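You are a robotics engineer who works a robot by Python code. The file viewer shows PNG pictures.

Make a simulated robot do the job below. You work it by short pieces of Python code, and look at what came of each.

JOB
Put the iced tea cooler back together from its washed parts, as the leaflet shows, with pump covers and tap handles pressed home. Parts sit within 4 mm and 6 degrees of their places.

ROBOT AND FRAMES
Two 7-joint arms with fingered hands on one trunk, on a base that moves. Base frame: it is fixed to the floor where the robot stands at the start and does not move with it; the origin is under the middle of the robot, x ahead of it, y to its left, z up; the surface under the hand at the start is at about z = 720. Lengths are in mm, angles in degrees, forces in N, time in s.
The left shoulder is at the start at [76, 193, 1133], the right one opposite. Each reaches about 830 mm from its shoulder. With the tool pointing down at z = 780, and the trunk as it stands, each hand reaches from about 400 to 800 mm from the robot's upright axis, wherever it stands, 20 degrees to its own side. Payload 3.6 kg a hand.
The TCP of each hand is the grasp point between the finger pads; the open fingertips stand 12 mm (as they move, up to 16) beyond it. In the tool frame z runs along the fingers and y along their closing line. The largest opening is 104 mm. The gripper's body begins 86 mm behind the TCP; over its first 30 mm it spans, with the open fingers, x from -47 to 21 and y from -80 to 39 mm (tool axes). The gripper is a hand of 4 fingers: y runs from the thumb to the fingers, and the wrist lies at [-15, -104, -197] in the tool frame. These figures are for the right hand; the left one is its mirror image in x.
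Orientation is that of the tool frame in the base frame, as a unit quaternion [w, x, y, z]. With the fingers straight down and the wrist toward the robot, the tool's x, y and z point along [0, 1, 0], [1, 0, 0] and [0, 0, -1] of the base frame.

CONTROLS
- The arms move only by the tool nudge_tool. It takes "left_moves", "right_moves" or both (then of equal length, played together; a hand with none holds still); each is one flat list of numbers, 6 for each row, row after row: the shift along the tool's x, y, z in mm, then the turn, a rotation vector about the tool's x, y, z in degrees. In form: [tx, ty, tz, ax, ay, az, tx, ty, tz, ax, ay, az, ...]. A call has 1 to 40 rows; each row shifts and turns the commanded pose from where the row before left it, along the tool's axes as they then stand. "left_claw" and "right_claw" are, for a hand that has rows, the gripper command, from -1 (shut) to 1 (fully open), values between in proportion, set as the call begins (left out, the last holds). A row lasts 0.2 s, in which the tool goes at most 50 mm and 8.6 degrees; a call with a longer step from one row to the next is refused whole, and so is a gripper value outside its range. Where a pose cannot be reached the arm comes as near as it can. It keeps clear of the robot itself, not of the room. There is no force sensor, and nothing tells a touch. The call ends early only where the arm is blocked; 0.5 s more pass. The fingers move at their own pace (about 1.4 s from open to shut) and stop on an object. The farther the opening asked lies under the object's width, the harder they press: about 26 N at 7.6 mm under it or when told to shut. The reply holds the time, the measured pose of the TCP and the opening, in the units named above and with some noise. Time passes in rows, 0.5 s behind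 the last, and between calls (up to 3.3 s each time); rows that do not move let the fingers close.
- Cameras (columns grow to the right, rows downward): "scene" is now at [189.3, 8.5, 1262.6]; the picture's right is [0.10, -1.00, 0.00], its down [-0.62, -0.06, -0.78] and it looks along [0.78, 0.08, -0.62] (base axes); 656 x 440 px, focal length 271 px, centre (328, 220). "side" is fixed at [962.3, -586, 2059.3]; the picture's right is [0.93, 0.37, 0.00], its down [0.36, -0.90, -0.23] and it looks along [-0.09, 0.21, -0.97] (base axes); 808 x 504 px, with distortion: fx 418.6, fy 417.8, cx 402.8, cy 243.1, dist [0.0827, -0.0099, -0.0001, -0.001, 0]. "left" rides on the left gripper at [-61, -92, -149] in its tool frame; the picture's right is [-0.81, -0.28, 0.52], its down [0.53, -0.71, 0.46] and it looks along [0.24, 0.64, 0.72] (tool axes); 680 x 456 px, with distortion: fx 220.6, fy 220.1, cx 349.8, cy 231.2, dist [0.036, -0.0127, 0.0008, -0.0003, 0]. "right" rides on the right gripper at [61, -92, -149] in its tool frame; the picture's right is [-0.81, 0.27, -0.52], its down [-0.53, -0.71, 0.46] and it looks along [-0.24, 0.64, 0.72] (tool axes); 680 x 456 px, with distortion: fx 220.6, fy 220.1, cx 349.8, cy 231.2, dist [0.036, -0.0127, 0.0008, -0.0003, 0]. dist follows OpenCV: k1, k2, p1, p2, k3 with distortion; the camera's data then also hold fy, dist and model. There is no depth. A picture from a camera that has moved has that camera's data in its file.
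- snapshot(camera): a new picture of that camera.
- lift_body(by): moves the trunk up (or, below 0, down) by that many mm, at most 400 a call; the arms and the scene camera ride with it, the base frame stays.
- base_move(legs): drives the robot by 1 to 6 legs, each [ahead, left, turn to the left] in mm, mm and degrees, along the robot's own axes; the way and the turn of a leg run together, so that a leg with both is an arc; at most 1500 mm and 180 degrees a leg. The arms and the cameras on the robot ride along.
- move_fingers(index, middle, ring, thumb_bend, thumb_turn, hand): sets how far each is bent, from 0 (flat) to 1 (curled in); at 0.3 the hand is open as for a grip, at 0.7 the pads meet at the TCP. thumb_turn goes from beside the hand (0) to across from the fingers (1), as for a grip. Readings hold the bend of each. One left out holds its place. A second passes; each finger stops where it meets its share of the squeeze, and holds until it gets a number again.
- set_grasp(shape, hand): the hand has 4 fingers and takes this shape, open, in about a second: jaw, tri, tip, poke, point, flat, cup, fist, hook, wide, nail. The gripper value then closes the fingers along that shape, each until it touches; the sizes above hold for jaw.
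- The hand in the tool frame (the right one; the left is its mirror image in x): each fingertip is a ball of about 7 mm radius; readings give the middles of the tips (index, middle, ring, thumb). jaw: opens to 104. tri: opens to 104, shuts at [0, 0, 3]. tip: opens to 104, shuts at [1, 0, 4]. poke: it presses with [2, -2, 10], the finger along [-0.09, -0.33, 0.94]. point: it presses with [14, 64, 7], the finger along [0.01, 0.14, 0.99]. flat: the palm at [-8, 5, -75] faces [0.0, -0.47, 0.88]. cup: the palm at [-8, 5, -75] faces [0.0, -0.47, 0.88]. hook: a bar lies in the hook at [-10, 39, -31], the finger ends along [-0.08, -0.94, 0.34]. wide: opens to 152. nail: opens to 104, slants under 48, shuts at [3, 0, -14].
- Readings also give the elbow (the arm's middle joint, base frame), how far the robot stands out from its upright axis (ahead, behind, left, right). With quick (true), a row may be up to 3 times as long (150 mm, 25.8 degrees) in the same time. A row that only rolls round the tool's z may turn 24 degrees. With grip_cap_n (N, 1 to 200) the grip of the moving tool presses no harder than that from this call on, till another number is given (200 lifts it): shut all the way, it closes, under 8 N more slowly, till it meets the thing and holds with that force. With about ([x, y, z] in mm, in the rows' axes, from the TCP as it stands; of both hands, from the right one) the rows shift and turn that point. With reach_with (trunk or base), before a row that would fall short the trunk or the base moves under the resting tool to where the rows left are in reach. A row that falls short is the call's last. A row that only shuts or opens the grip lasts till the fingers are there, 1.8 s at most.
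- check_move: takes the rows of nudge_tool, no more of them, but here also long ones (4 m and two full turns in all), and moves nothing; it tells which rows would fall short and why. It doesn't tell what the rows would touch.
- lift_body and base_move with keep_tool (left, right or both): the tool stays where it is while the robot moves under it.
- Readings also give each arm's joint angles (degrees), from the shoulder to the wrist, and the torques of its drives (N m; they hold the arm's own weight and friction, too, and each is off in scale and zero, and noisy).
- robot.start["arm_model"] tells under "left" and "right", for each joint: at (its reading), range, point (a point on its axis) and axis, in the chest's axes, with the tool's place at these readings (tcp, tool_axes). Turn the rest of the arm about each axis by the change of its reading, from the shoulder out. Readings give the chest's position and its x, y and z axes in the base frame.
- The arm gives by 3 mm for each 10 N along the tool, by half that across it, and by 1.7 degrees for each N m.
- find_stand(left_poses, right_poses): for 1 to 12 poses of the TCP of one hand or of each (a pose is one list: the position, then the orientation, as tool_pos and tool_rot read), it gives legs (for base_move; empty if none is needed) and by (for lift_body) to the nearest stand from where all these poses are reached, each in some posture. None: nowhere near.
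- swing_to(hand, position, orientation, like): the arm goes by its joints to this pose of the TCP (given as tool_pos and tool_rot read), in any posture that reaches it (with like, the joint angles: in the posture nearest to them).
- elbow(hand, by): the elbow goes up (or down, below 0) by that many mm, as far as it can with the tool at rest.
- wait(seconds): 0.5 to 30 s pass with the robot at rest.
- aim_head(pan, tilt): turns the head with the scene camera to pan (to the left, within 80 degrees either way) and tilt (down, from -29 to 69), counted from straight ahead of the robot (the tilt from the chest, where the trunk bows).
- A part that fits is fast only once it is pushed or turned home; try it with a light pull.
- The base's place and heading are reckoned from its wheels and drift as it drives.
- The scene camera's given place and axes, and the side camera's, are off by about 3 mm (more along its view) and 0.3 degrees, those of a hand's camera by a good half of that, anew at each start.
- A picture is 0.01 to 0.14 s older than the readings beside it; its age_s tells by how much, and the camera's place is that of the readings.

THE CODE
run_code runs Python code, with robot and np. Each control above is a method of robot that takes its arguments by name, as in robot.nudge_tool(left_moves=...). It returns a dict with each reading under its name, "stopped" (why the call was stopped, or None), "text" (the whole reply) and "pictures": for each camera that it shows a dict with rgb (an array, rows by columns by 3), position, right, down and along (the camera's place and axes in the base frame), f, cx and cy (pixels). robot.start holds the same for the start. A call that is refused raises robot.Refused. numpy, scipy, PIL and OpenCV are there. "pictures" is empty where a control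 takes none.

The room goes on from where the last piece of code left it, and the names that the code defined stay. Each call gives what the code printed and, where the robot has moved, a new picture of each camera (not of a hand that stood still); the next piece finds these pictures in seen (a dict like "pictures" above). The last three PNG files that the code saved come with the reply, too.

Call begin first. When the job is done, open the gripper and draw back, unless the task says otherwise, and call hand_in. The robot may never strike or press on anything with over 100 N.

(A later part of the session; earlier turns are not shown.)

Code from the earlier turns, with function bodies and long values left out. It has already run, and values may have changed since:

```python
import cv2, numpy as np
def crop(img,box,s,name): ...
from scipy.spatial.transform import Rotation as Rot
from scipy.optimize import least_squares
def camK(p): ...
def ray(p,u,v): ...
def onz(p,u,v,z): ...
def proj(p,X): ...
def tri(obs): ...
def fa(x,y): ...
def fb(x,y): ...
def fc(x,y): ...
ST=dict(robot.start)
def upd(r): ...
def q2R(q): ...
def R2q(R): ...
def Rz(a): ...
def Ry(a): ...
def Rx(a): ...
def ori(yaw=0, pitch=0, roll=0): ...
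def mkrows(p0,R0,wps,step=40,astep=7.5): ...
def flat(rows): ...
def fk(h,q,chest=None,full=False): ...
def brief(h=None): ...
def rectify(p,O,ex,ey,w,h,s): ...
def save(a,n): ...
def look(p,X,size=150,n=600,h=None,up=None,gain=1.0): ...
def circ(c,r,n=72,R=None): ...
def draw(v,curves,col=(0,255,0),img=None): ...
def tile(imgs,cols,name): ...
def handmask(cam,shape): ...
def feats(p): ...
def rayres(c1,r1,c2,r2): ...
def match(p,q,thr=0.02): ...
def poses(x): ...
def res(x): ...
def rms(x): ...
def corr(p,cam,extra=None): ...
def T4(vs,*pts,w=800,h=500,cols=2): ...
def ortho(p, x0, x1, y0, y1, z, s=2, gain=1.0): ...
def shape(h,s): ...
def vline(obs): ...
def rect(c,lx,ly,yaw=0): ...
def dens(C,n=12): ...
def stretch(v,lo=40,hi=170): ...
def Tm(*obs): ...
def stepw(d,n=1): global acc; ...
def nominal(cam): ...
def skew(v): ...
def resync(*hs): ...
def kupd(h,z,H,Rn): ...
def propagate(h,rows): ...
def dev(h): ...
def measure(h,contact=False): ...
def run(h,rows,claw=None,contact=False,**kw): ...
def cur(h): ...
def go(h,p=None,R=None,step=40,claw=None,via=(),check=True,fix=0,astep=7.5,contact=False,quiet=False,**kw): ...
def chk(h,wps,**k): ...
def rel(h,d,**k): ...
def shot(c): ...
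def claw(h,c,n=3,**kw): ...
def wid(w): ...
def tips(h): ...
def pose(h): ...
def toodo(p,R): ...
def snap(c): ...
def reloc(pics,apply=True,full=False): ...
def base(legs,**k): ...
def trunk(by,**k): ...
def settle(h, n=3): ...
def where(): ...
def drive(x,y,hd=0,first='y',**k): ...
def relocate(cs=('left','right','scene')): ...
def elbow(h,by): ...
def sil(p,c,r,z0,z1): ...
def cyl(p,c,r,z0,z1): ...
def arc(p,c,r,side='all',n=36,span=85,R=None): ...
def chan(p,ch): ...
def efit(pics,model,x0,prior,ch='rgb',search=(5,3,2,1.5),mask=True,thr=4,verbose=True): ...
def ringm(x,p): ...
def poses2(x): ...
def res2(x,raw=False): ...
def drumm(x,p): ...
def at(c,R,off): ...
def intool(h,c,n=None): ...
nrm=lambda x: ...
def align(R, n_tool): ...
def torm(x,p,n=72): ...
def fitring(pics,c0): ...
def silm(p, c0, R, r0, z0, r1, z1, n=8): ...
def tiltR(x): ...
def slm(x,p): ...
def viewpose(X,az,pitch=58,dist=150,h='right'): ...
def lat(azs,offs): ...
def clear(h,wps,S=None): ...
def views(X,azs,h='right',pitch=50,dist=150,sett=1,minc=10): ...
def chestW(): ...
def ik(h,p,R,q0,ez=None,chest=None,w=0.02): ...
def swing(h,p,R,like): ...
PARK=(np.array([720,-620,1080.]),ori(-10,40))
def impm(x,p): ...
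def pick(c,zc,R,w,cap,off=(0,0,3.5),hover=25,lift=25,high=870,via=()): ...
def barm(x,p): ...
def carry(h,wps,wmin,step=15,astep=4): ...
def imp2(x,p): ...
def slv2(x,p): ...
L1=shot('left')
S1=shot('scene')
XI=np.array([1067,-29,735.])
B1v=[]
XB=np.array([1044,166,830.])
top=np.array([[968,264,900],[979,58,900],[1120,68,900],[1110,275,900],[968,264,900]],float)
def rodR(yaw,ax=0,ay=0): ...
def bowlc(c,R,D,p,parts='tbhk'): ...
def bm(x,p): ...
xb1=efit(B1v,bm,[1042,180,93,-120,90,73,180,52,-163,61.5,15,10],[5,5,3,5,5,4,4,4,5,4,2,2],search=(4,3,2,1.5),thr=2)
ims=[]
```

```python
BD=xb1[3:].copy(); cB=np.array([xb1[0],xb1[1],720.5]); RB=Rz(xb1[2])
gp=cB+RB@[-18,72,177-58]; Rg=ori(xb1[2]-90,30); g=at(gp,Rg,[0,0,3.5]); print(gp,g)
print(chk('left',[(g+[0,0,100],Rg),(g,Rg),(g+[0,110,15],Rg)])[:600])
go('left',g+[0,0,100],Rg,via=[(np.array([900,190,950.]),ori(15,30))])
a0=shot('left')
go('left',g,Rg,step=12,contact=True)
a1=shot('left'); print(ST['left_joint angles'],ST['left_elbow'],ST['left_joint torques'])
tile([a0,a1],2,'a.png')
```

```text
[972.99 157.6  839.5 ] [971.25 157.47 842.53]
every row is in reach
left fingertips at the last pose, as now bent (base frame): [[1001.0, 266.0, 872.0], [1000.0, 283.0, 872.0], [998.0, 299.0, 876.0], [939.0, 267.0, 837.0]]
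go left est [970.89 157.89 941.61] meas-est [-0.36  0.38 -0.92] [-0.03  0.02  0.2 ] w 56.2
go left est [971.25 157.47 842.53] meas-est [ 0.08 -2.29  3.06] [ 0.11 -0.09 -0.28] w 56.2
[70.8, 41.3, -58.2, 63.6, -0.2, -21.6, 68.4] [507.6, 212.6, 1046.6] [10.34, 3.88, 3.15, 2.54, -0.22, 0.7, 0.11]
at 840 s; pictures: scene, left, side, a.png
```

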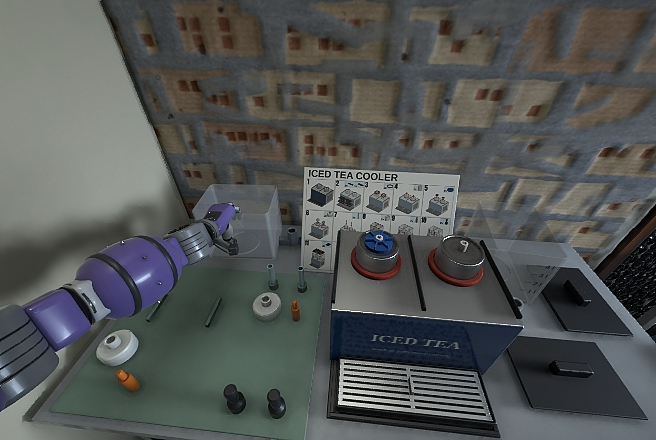

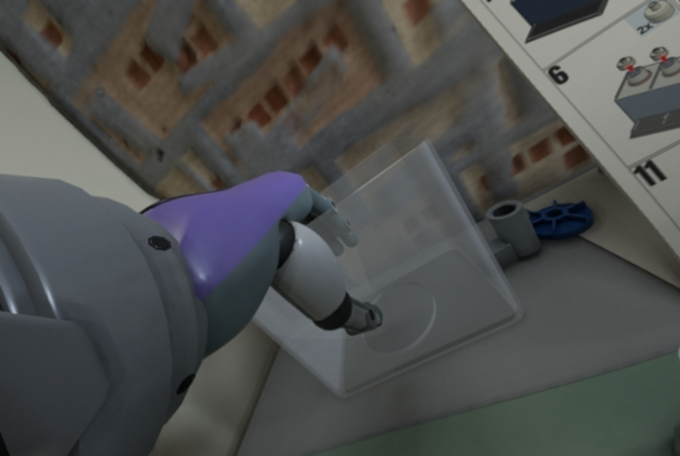

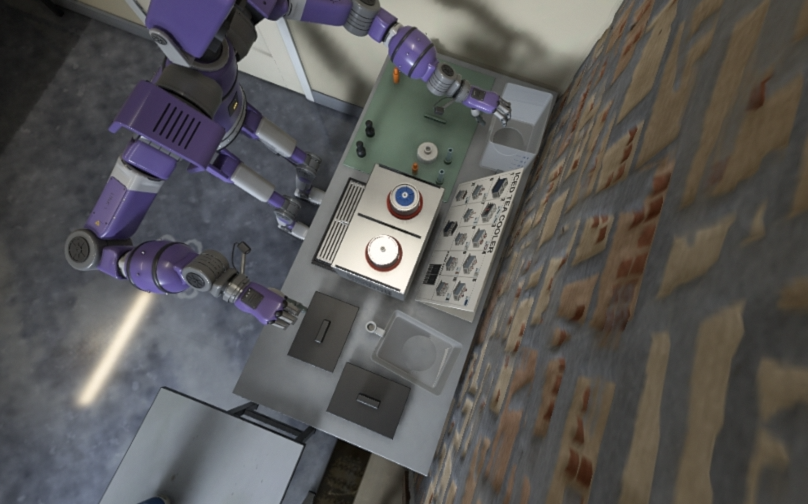

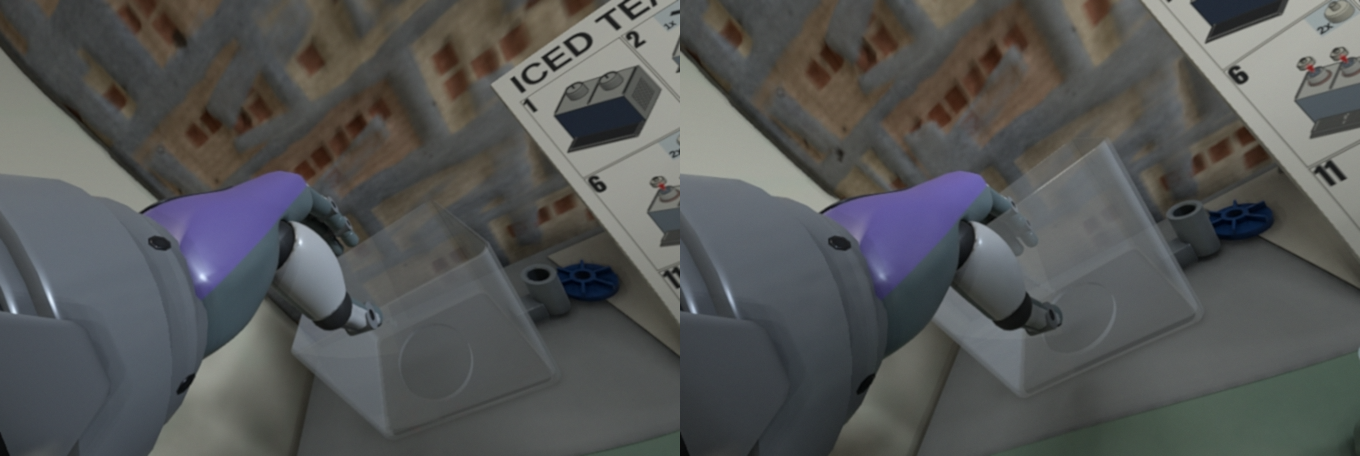

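```python
def bfit(v,x0,parts='tbhk',prior=(4,4,4,3,3,3),search=(4,3,2,1.5),thr=2):
    m=lambda x,p: bowlc(x[:3],rodR(x[3],x[4],x[5]),BD,p,parts)
    return efit(v,m,x0,prior,search=search,thr=thr),m
xq,m=bfit([shot('left')],[cB[0],cB[1],720.5,xb1[2],0,0])
for dz in (0,3,3,-3,-3):
    rel('left',[0,0,dz if dz else 0.01],contact=True); print(ST['left_joint torques'],ST['left_fingertips'])
v=shot('left'); save(cv2.resize(draw(v,m(xq,v)),None,fx=2,fy=2),'a.png')
```

```text
fit [1044.67  181.86  720.76   94.19   -0.3    -0.2 ] n [87] med [0.3]
go left est [971.25 157.47 842.54] meas-est [ 0.58 -2.19  1.05] [ 0.03 -0.02 -0.3 ] w 56.2
[10.67, 4.41, 4.15, 2.82, -0.34, 0.54, 0.05] [[-6.7, 34.8, 3.8], [10.0, 35.3, 3.7], [26.7, 36.2, -0.4], [-0.4, -36.7, 2.7]]
go left est [971.25 157.47 845.54] meas-est [ 1.07 -2.5   1.15] [ 0.03 -0.02 -0.3 ] w 56.2
[10.79, 5.26, 3.47, 2.73, -0.19, 0.49, 0.07] [[-6.7, 34.8, 3.8], [10.0, 35.3, 3.7], [26.7, 36.2, -0.4], [-0.4, -36.7, 2.7]]
go left est [971.25 157.47 848.54] meas-est [-0.22 -2.29  0.85] [ 0.01  0.   -0.23] w 56.2
[10.75, 4.4, 3.58, 3.13, -0.15, 0.46, 0.07] [[-6.7, 34.8, 3.8], [10.0, 35.3, 3.7], [26.7, 36.2, -0.4], [-0.4, -36.7, 2.7]]
go left est [971.25 157.47 845.54] meas-est [0.58 0.01 1.65] [ 0.14 -0.01 -0.1 ] w 56.2
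[10.1, 4.09, 3.62, 2.76, -0.42, 0.75, 0.13] [[-6.7, 34.8, 3.8], [10.0, 35.3, 3.7], [26.7, 36.2, -0.4], [-0.4, -36.7, 2.7]]
go left est [971.25 157.47 842.54] meas-est [ 0.28 -1.49  2.05] [ 0.06  0.06 -0.12] w 56.2
[9.78, 4.45, 4.14, 2.64, -0.46, 0.61, 0.1] [[-6.7, 34.8, 3.8], [10.0, 35.3, 3.7], [26.7, 36.2, -0.4], [-0.4, -36.7, 2.7]]
at 842 s; pictures: scene, side, a.png
```

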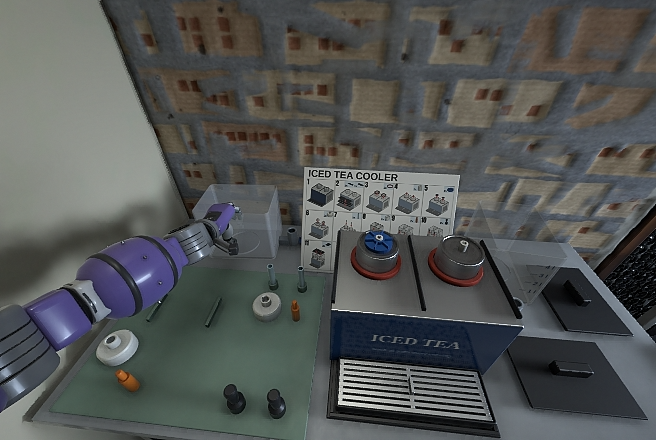

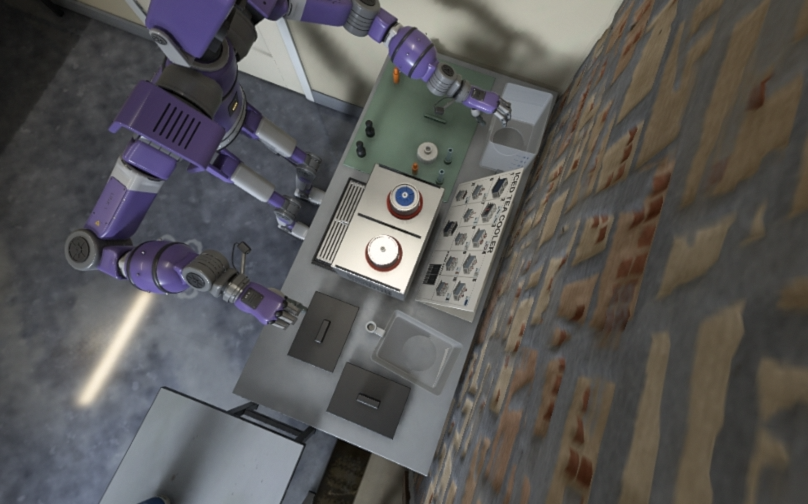

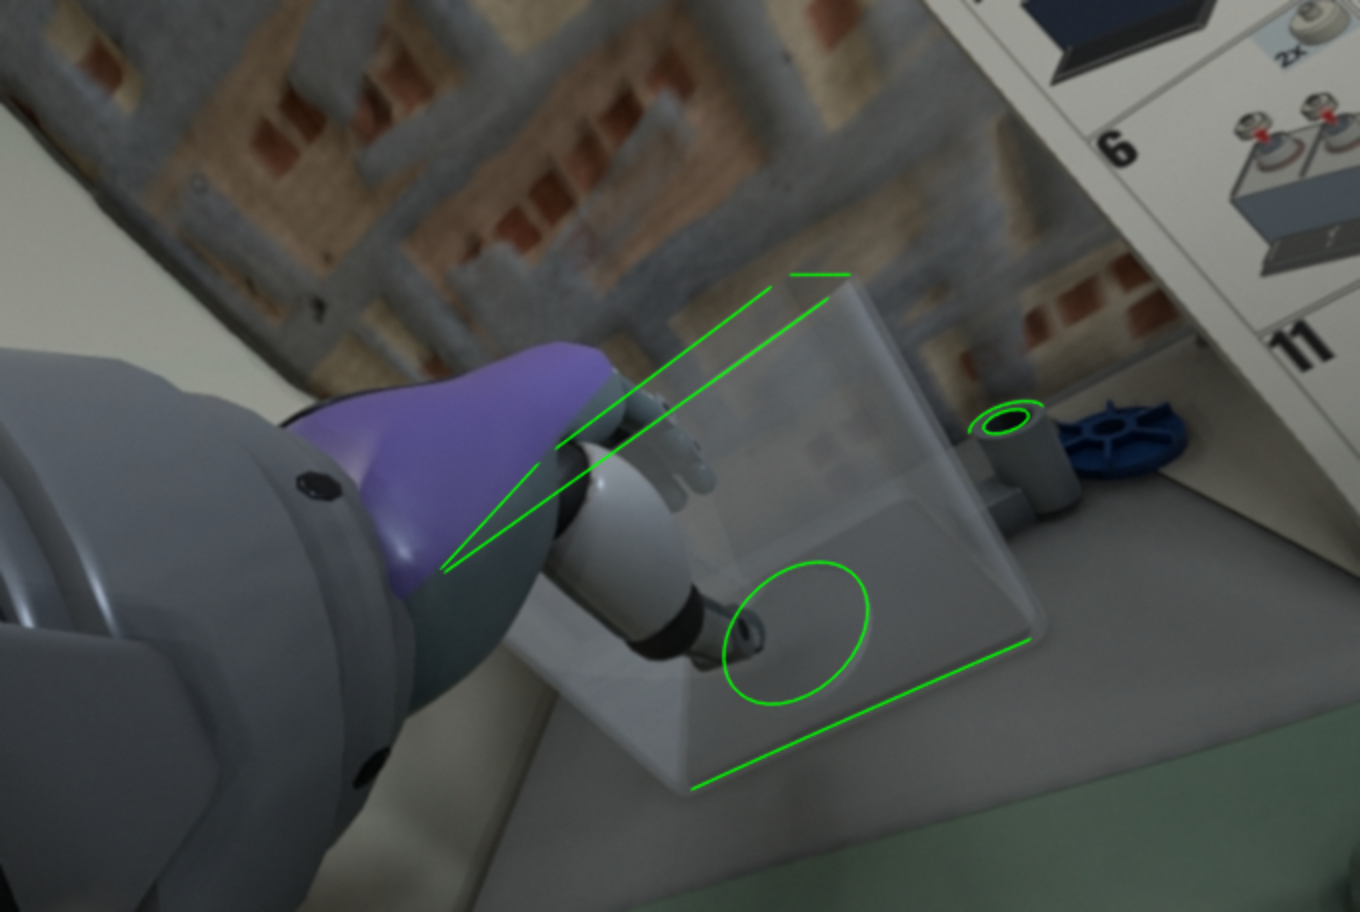

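```python
settle('left',2)
claw('left',-1,8,grip_cap_n=200,contact=True); print(ST['left_gripper_width'],ST['left_fingertips'],dev('left'),ST['left_joint torques'])
v0=shot('left'); x0_,m=bfit([v0],xq)
rel('left',[0,0,12],step=2,contact=True); print(ST['left_gripper_width'],ST['left_fingertips'],ST['left_joint torques'])
v1=shot('left'); x1_,m=bfit([v1],x0_+[0,0,8,0,0,0],search=(6,4,3,2,1.5))
tile([draw(v0,m(x0_,v0)),draw(v1,m(x1_,v1))],2,'a.png')
save(look(shot('scene'),XB,400,700,gain=1.3)['rgb'],'b.png')
```

```text
8.7 [[-5.9, 13.9, 0.4], [8.9, 6.1, 2.7], [26.4, 7.7, -1.1], [-0.3, -7.2, 2.0]] (array([ 0.73, -0.59, -0.94]), array([ 0.07,  1.05, -0.01])) [11.73, 3.71, 4.36, 3.03, -0.58, 1.06, 0.24]
fit [1047.79  184.6   724.19   92.55    0.35   -1.78] n [65] med [0.43]
go left est [971.4  157.37 855.83] meas-est [-0.48 -1.19  0.26] [-0.18  0.29  0.08] w 4.9
4.9 [[-6.0, 10.5, 2.4], [11.3, 5.2, 2.9], [27.1, 5.2, -0.8], [-0.8, -4.6, 2.0]] [13.4, 4.41, 5.46, 3.53, -1.17, 1.51, 0.21]
fit [1047.4   184.29  732.54   94.04    1.18   -0.05] n [59] med [0.51]
at 851 s; pictures: scene, left, side, a.png, b.png
```

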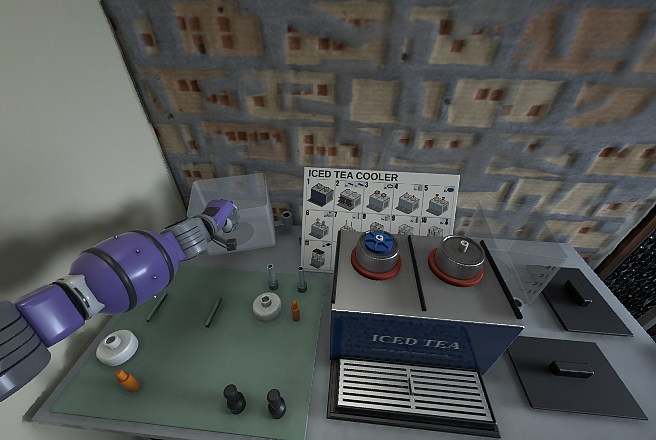

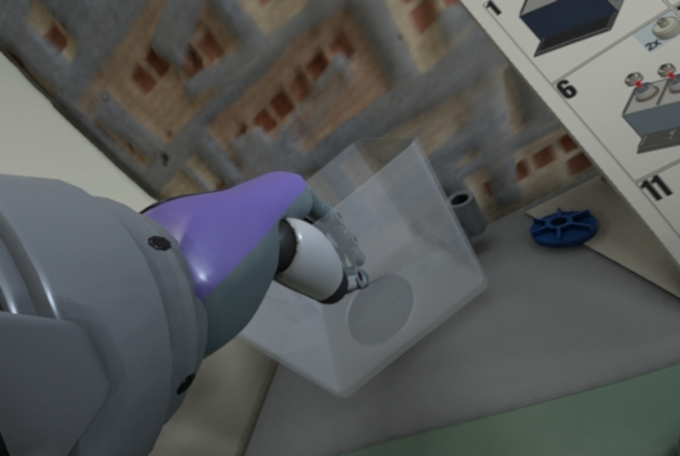

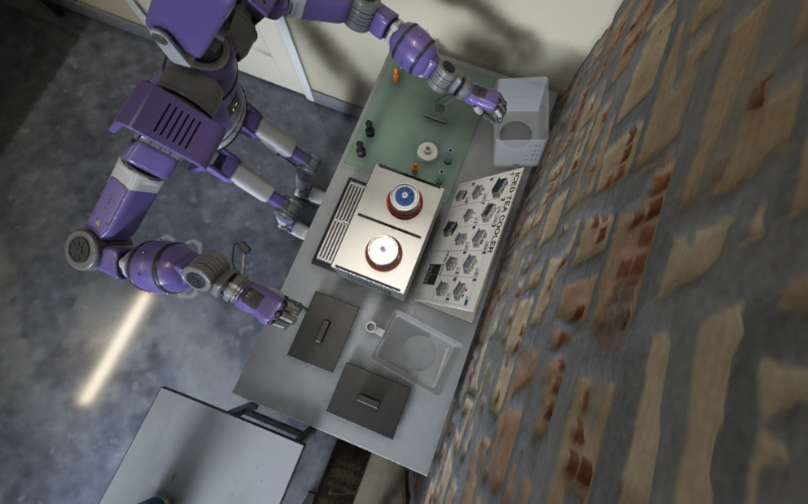

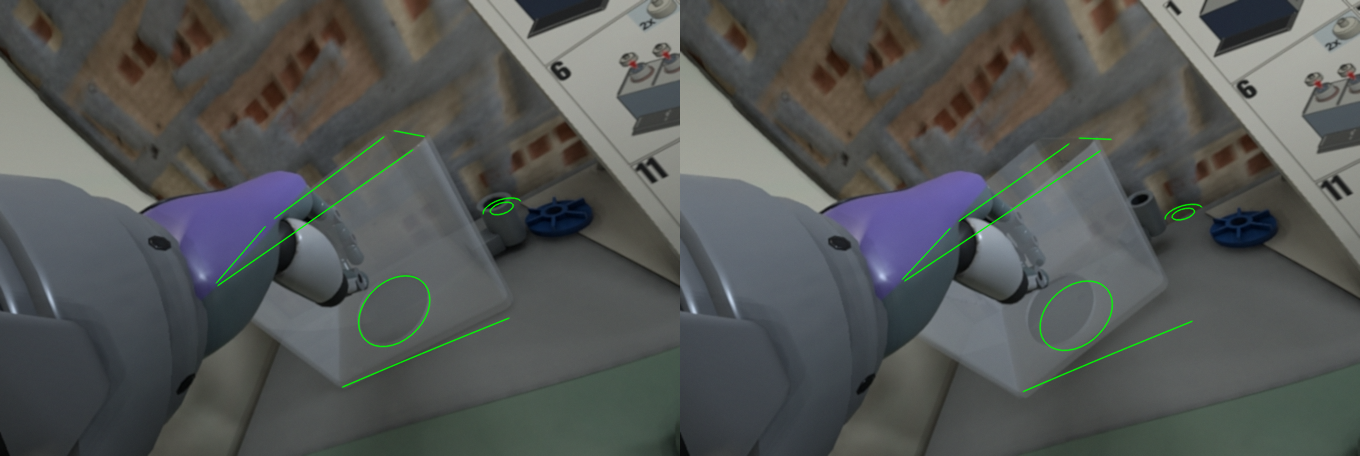

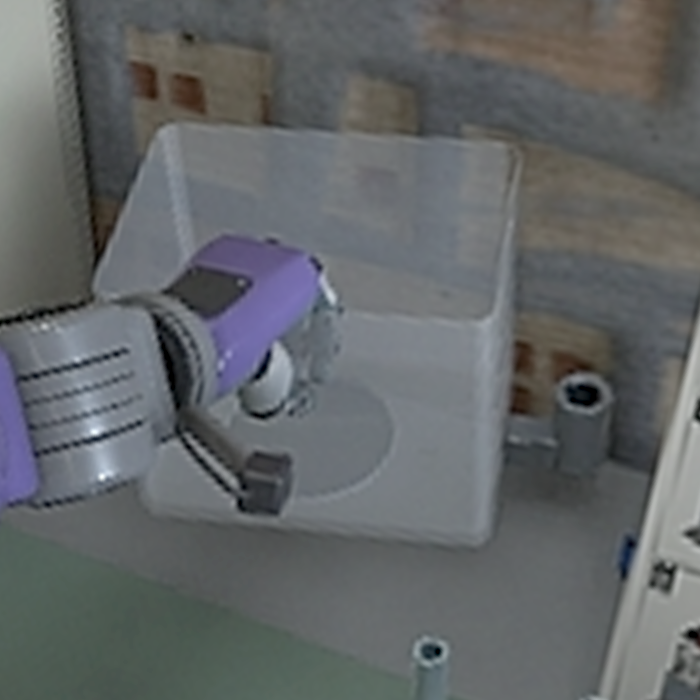

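```python
def bpt(name):
    xf,xb,w,H,rh,tx,tz=BD[:7]; k=2.5
    if name=='tap': return np.array([tx,0,tz])
    if name=='hole': return np.array([0,0,1.5])
    return np.array([{'f':xf+k,'b':xb-k}[name[0]],{'l':w-k,'r':-w+k}[name[1]],{'t':H,'b':0}[name[2]]])
def bpose(obs,x0):
    def f(x):
        R=rodR(x[3],x[4],x[5]); r=[]
        for p,n,u,v in obs:
            c,d=ray(p,u,v); Xw=x[:3]+R@bpt(n); e=Xw-c; r+=list(e-d*(e@d))
        return np.array(r)
    s=least_squares(f,np.array(x0,float)); print('pose',s.x,'res',np.linalg.norm(s.fun.reshape(-1,3),axis=1)); return s.x
sc=shot('scene'); ls=look(sc,XB,400,700,gain=1.3)
x1_=bpose([(ls,'flt',490,318),(ls,'frt',520,147),(ls,'brt',165,125),(ls,'blt',92,295),(ls,'flb',490,545),(ls,'tap',583,390),(v1,'flt',416,139),(v1,'frt',358,141),(v1,'flb',487,288),(v1,'blb',343,397),(v1,'tap',461,199),(v1,'hole',380,308)],x0_)
x2_,m=bfit([v1,sc],x1_)
tile([draw(look(v1,XB,400,700,gain=1.3),m(x2_,v1)),draw(ls,m(x2_,sc))],2,'a.png')
Rb=rodR(*x2_[3:]); print([ (x2_[:3]+Rb@bpt(n)).round() for n in('flb','frb','blb','brb')]); print(cur('left')[1].T@Rb)
```

```text
pose [1058.47  200.29  742.22  107.57    0.58   -8.79] res [1.   1.58 2.64 2.21 0.47 4.44 1.36 0.62 6.77 2.25 2.52 4.46]
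fit [1054.9   200.71  746.43  108.74    1.75   -8.87] n [76, 129] med [0.55, 0.28]
[array([1026.,   66.,  738.]), array([1159.,  112.,  760.]), array([960., 262., 734.]), array([1093.,  307.,  756.])]
[[ 0.97 -0.25 -0.02]
 [-0.23 -0.91  0.36]
 [-0.11 -0.34 -0.93]]
at 851 s; pictures: a.png
```

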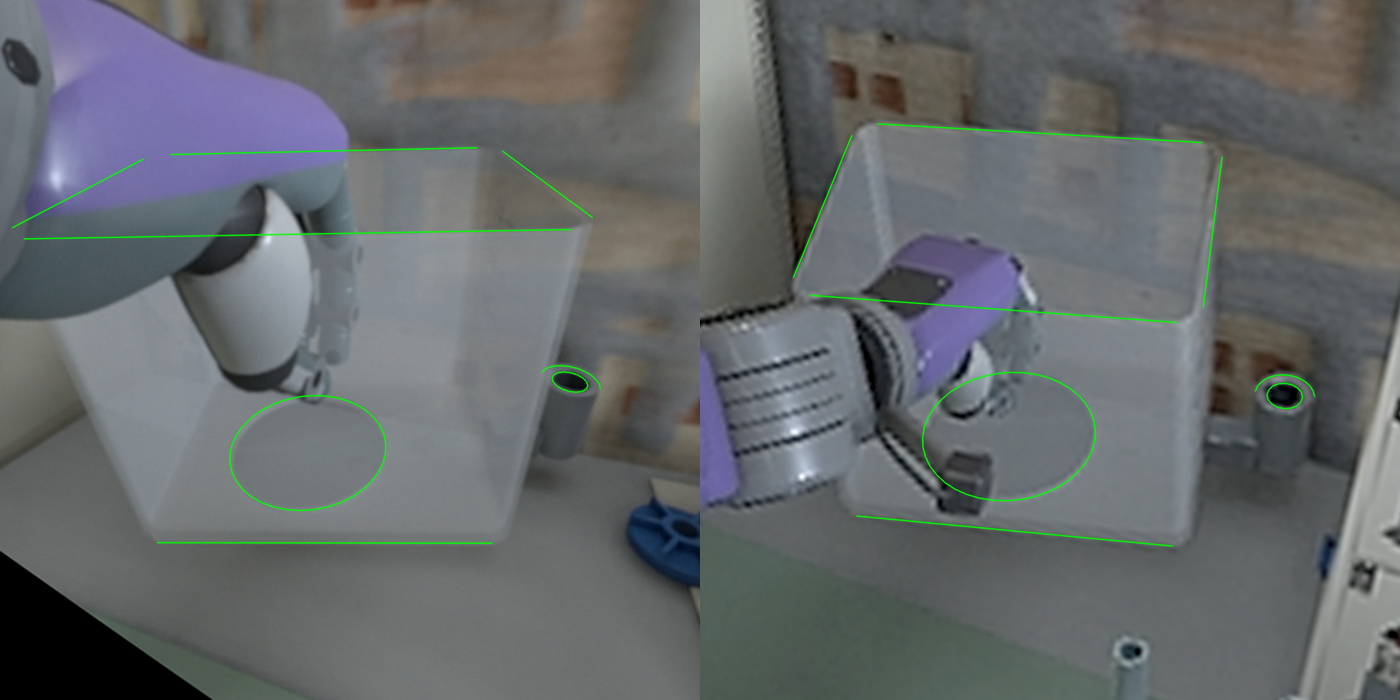

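```python
def handfor(h,c0,R0,c1,R1):
    p,R=cur(h); D=R1@R0.T
    return np.array(c1,float)+D@(p-c0),D@R
c0=x2_[:3]; R0=rodR(*x2_[3:])
wA=handfor('left',c0,R0,[1046,215,738],Rz(100)); wB=handfor('left',c0,R0,[1040,292,735],Rz(92))
print(wA[0],wB[0]); print(chk('left',[wA,wB])[:400])
go('left',*wA,step=8,astep=2,contact=True)
go('left',*wB,step=10,astep=2,contact=True); print(ST['left_fingertips'],ST['left_joint angles'],ST['left_elbow'])
v1=shot('left'); sc=shot('scene'); XB=np.array([1040,275,820.])
x3_,m=bfit([v1,sc],[1040,292,735,92,0,0])
tile([draw(look(v1,XB,400,700,gain=1.3),m(x3_,v1)),draw(look(sc,XB,400,700,gain=1.3),m(x3_,sc))],2,'a.png')
```

```text
[975.18 185.62 860.23] [965.78 272.76 857.23]
left hand would fall short: row 2 (row 2: joint 3 at its end (1 is at the shoulder); short by 10.0 mm and 1.0 degrees; the last pose is in reach with the trunk moved by -150.0 mm; with reach_with the robot looks for a place from which the rows are in reach)
left fingertips at the last pose, as now bent (base frame): [[973.0, 267.0, 860.0], [971.0, 284.0, 856.0], [973.0, 300.0, 860.0], [959.0, 275.
go left est [975.18 185.62 860.23] meas-est [-2.38 -2.55 -0.54] [-0.02  0.02  0.09] w 4.6
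left hand would fall short: row 1 (row 1: joint 3 at its end (1 is at the shoulder); short by 8.0 mm and 1.0 degrees; the last pose is in reach with the trunk moved by -150.0 mm; with reach_with the robot looks for a place from which the rows are in reach)
left fingertips at the last pose, as now bent (base frame): [[974.0, 266.0, 860.0], [970.0, 285.0, 856.0], [973.0, 300.0, 860.0], [959.0, 274.0, 854.0]]
Traceback (most recent call last):
  File "code105", line 8, in <module>
    go('left',*wB,step=10,astep=2,contact=True); print(ST['left_fingertips'],ST['left_joint angles'],ST['left_elbow'])
    ~~^^^^^^^^^^^^^^^^^^^^^^^^^^^^^^^^^^^^^^^^^
  File "code27", line 48, in go
    print(t); raise RuntimeError('short')
              ^^^^^^^^^^^^^^^^^^^^^^^^^^^
RuntimeError: short
at 853 s; pictures: scene, left, side
```

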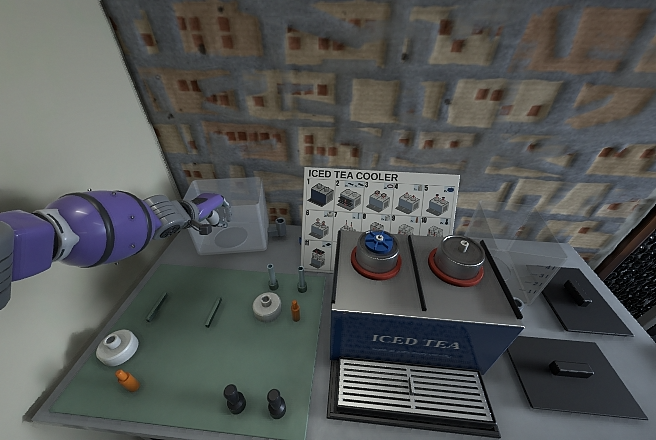

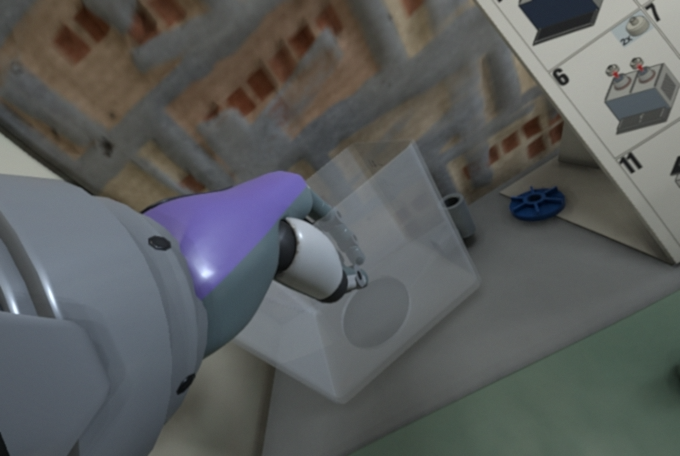

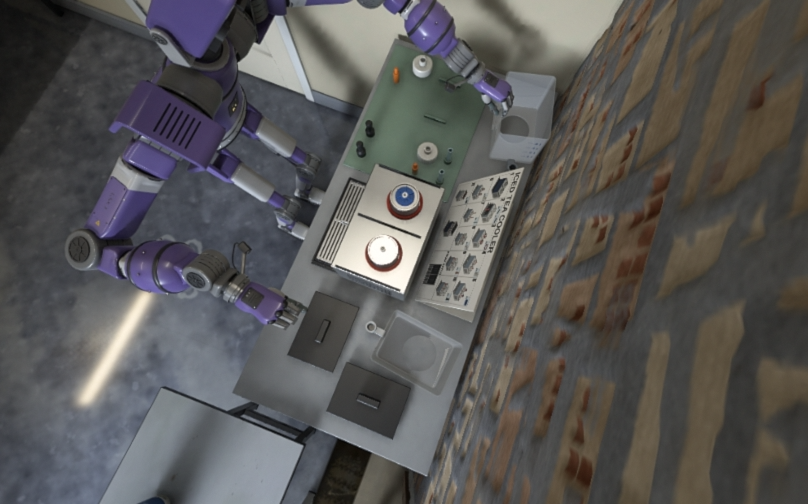

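```python
base([[0,80,0]])
relocate()
v1=shot('left'); sc=shot('scene'); XB=np.array([1040,275,820.])
x3_,m=bfit([v1,sc],[1046,295,738,100,0,0],search=(6,4,3,2,1.5))
tile([draw(look(v1,XB,400,700,gain=1.3),m(x3_,v1)),draw(look(sc,XB,400,700,gain=1.3),m(x3_,sc))],2,'a.png')
print(cur('left')[0],ST['left_fingertips'],ST['left_elbow']); print(cur('left')[1].T@rodR(*x3_[3:]))
```

```text
base None [256.8, -89.1, 0.5]
left 430; right 5661; scene 5618; reloc [-0.53  0.65 -0.    0.    0.   -0.08] med px 0.13 0.11
where [258.1  -88.55   0.25]
fit [1043.72  307.96  738.57  104.41    1.02   -1.48] n [66, 131] med [0.32, 0.4]
[971.75 267.08 859.82] [[-6.3, 13.2, 2.5], [10.1, 4.7, 3.5], [27.1, 5.2, -0.8], [0.0, -5.0, 2.2]] [545.5, 303.8, 1144.3]
[[ 0.95 -0.32 -0.04]
 [-0.29 -0.9   0.33]
 [-0.14 -0.31 -0.94]]
at 860 s; pictures: scene, right, left, side, a.png
```

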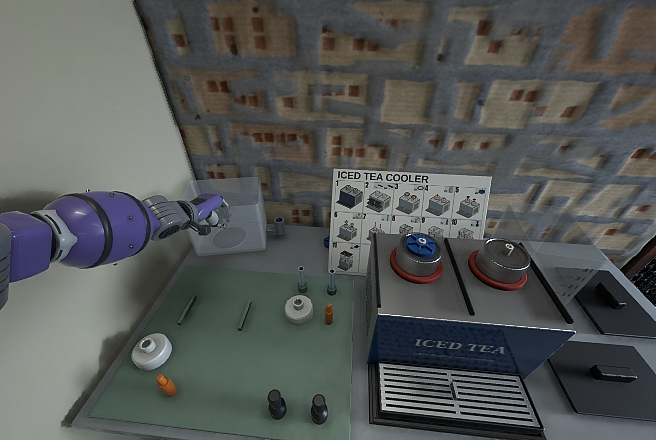

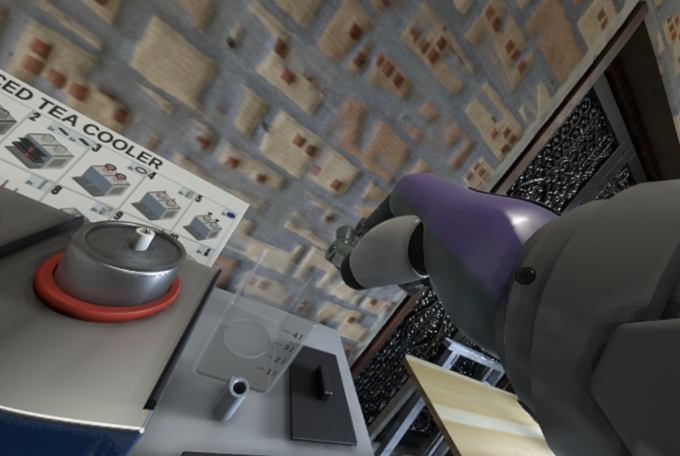

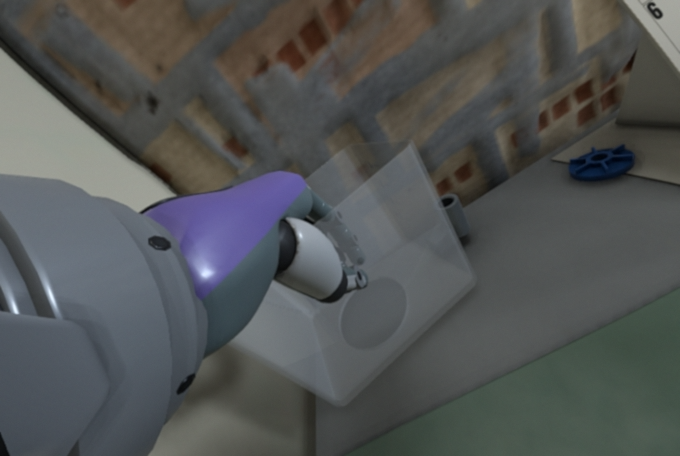

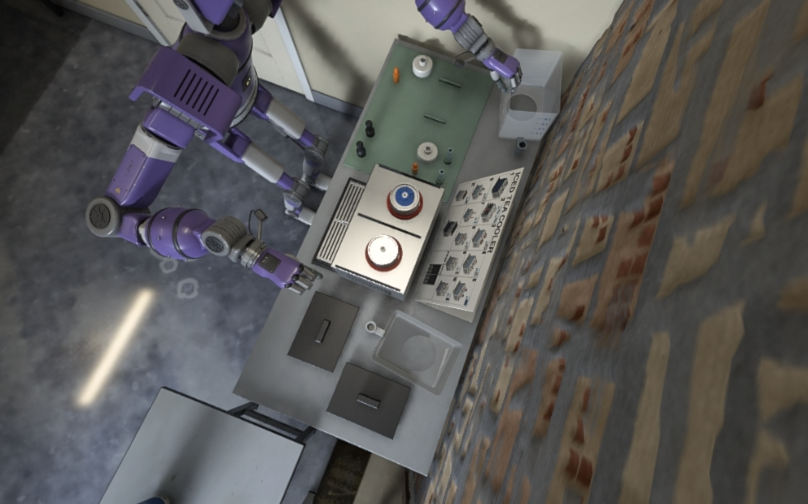

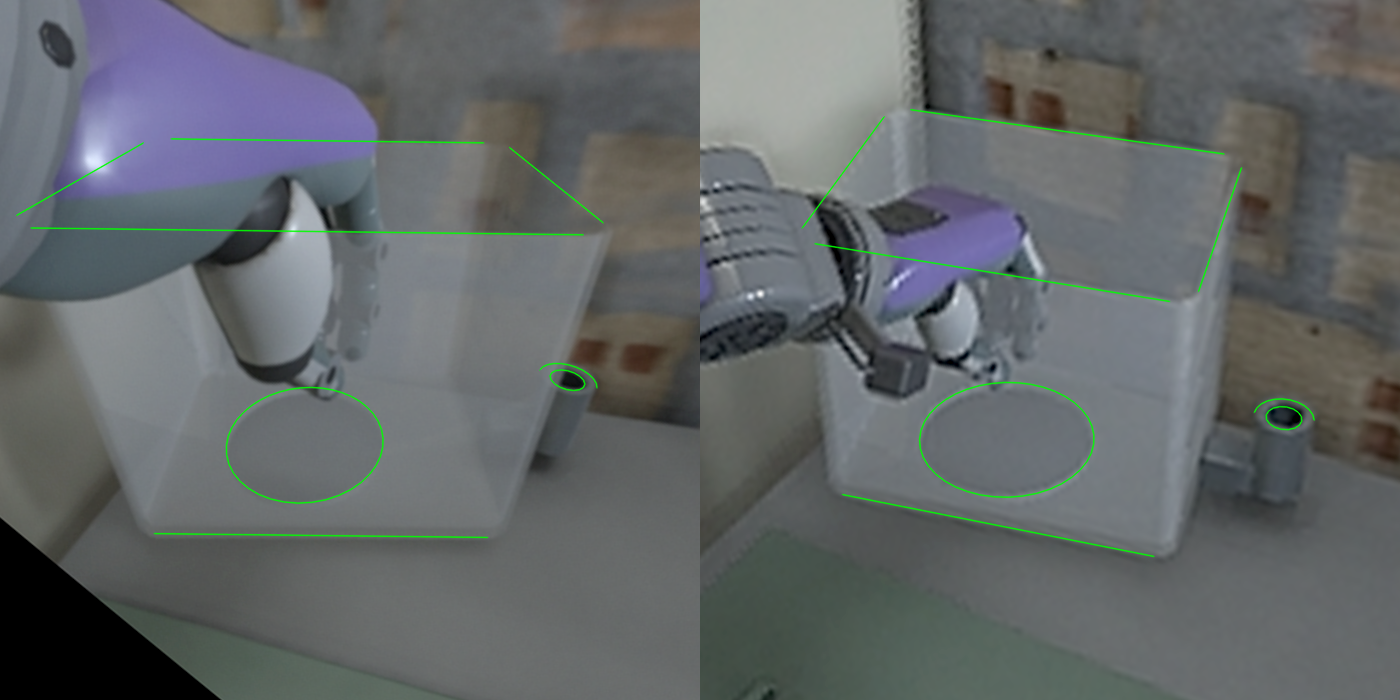

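```python
c0=x3_[:3]; R0=rodR(*x3_[3:])
wA=handfor('left',c0,R0,[1036,296,727],Rz(101))
go('left',*wA,step=4,astep=1.5,contact=True)
for i in range(3):
    rel('left',[0,0,-2.5],step=1.5,contact=True); print(ST['left_joint torques'],ST['left_fingertips'])
v1=shot('left'); sc=shot('scene')
x3_,m=bfit([v1,sc],[1036,296,721,101,0,0],search=(6,4,3,2,1.5))
tile([draw(look(v1,XB,400,700,gain=1.3),m(x3_,v1)),draw(look(sc,XB,400,700,gain=1.3),m(x3_,sc))],2,'a.png')
```

```text
go left est [965.01 261.47 850.78] meas-est [ 1.3  -0.75 -0.39] [-0.13 -0.19 -0.1 ] w 4.2
go left est [965.01 261.47 848.28] meas-est [ 1.5  -1.05  1.21] [-0.02  0.06 -0.17] w 4.2
[13.94, 1.02, 3.81, -2.76, 0.31, 1.97, 0.07] [[-6.3, 13.2, 2.5], [11.1, 4.2, 3.1], [27.1, 5.2, -0.8], [0.0, -5.0, 2.2]]
go left est [965.01 261.47 845.78] meas-est [ 1.   -1.35  0.71] [-0.03  0.04 -0.09] w 4.2
[13.93, 1.27, 4.26, -2.53, 0.24, 1.93, -0.04] [[-6.3, 13.2, 2.5], [10.2, 4.2, 2.5], [27.1, 5.2, -0.8], [0.0, -5.0, 2.2]]
go left est [965.01 261.47 843.28] meas-est [-0.5  -1.74  1.81] [-0.21 -0.09 -0.03] w 4.2
[13.26, 0.8, 2.88, -1.49, 0.05, 1.6, -0.05] [[-6.3, 13.2, 2.5], [10.8, 4.5, 3.5], [27.1, 5.2, -0.8], [1.1, -3.7, 1.8]]
fit [1037.03  294.22  721.36  101.55   -0.87   -0.45] n [71, 132] med [0.31, 0.36]
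at 864 s; pictures: scene, left, side, a.png
```

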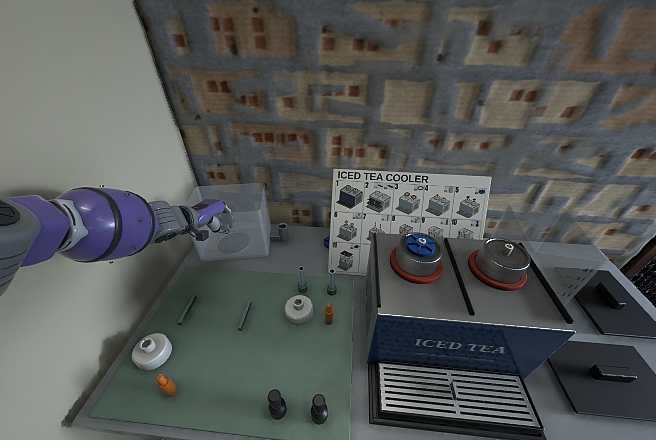

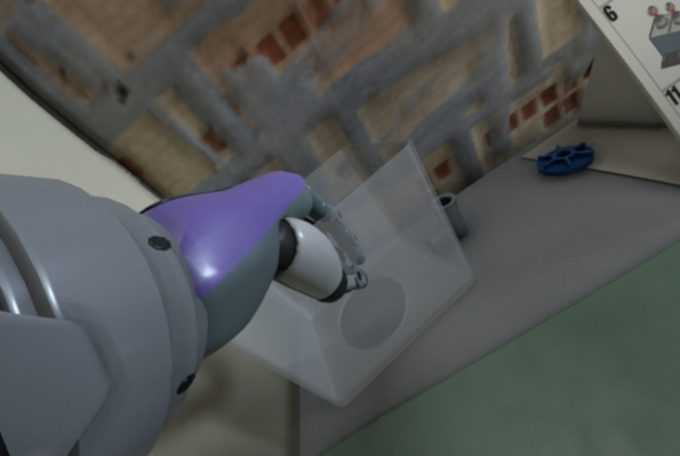

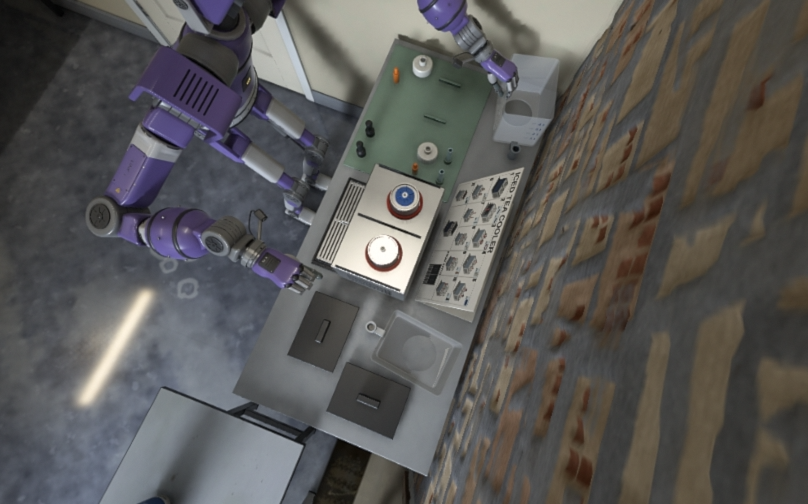

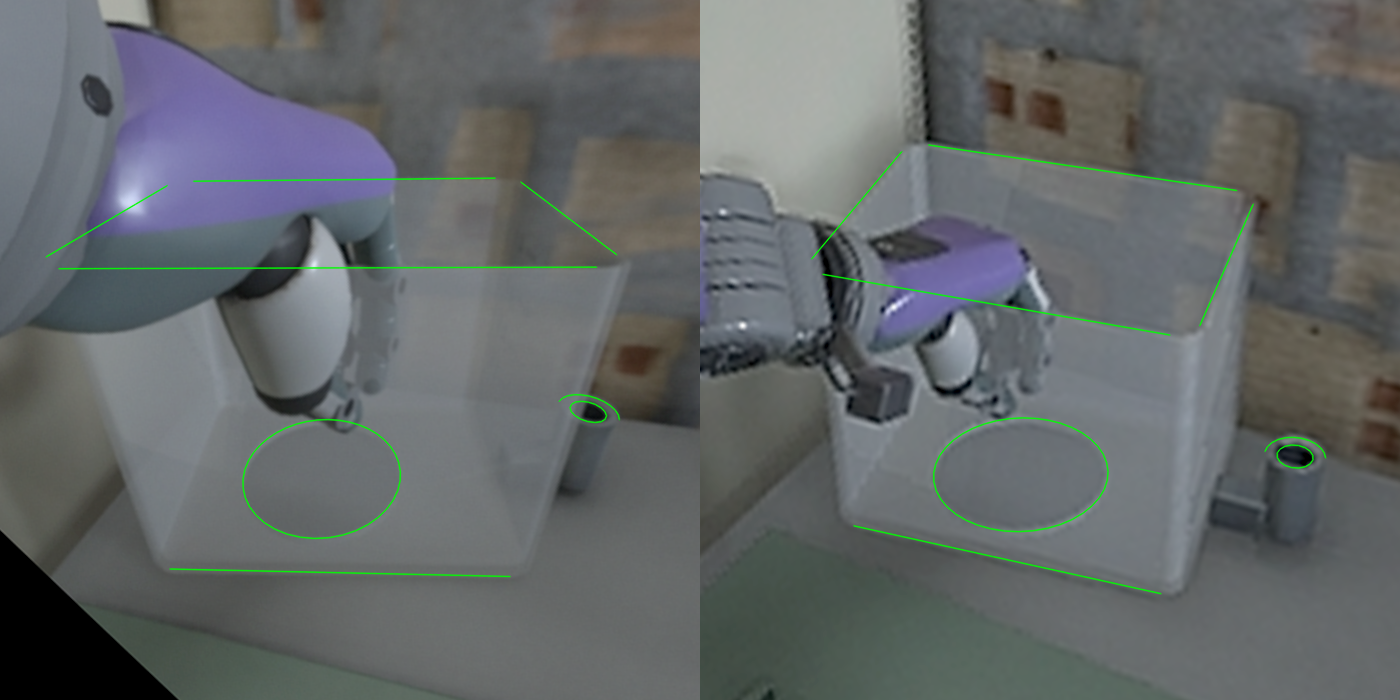

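```python
claw('left',wid(56),6,contact=True)
rel('left',[0,0,40],step=10); rel('left',[0,-10,60],step=20)
settle('left',1); v1=shot('left'); sc=shot('scene')
xB1,m=bfit([v1,sc],[1037,294,720.5,101.5,0,0])
Iv=[]
for p,R in (([980,90,930],ori(-10,25)),([960,100,860],ori(10,35)),([1000,70,850],ori(5,40))):
    go('left',p,R,via=[(np.array([960,150,950.]),R)] if not Iv else ()); settle('left',1); Iv.append(shot('left'))
XI=np.array([1067,-29,730.])
tile([look(v,XI,130,530,gain=1.5) for v in Iv],3,'a.png')
print(ST['left_joint angles'],ST['left_elbow'])
```

```text
go left est [965.26 260.99 883.38] meas-est [ 0.45 -0.87  0.2 ] [-0.24 -0.   -0.04] w 56.0
go left est [966.11 250.67 943.5 ] meas-est [ 1.36 -0.56  0.19] [-0.2  -0.01 -0.03] w 56.0
fit [1037.93  293.92  720.48  102.76    0.28   -0.29] n [95, 129] med [0.28, 0.53]
go left est [979.29  89.69 930.42] meas-est [-0.71 -0.33  0.47] [0.19 0.12 0.07] w 56.0
go left est [960.36  99.95 859.58] meas-est [ 0.36 -0.01 -0.49] [-0.22 -0.24  0.15] w 56.1
go left est [999.55  69.76 850.23] meas-est [-0.86 -0.48  0.46] [0.11 0.07 0.06] w 56.1
[82.6, 24.6, -85.8, 60.0, -26.3, -42.3, 108.6] [567.7, 207.9, 1052.9]
at 878 s; pictures: scene, left, side, a.png
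```

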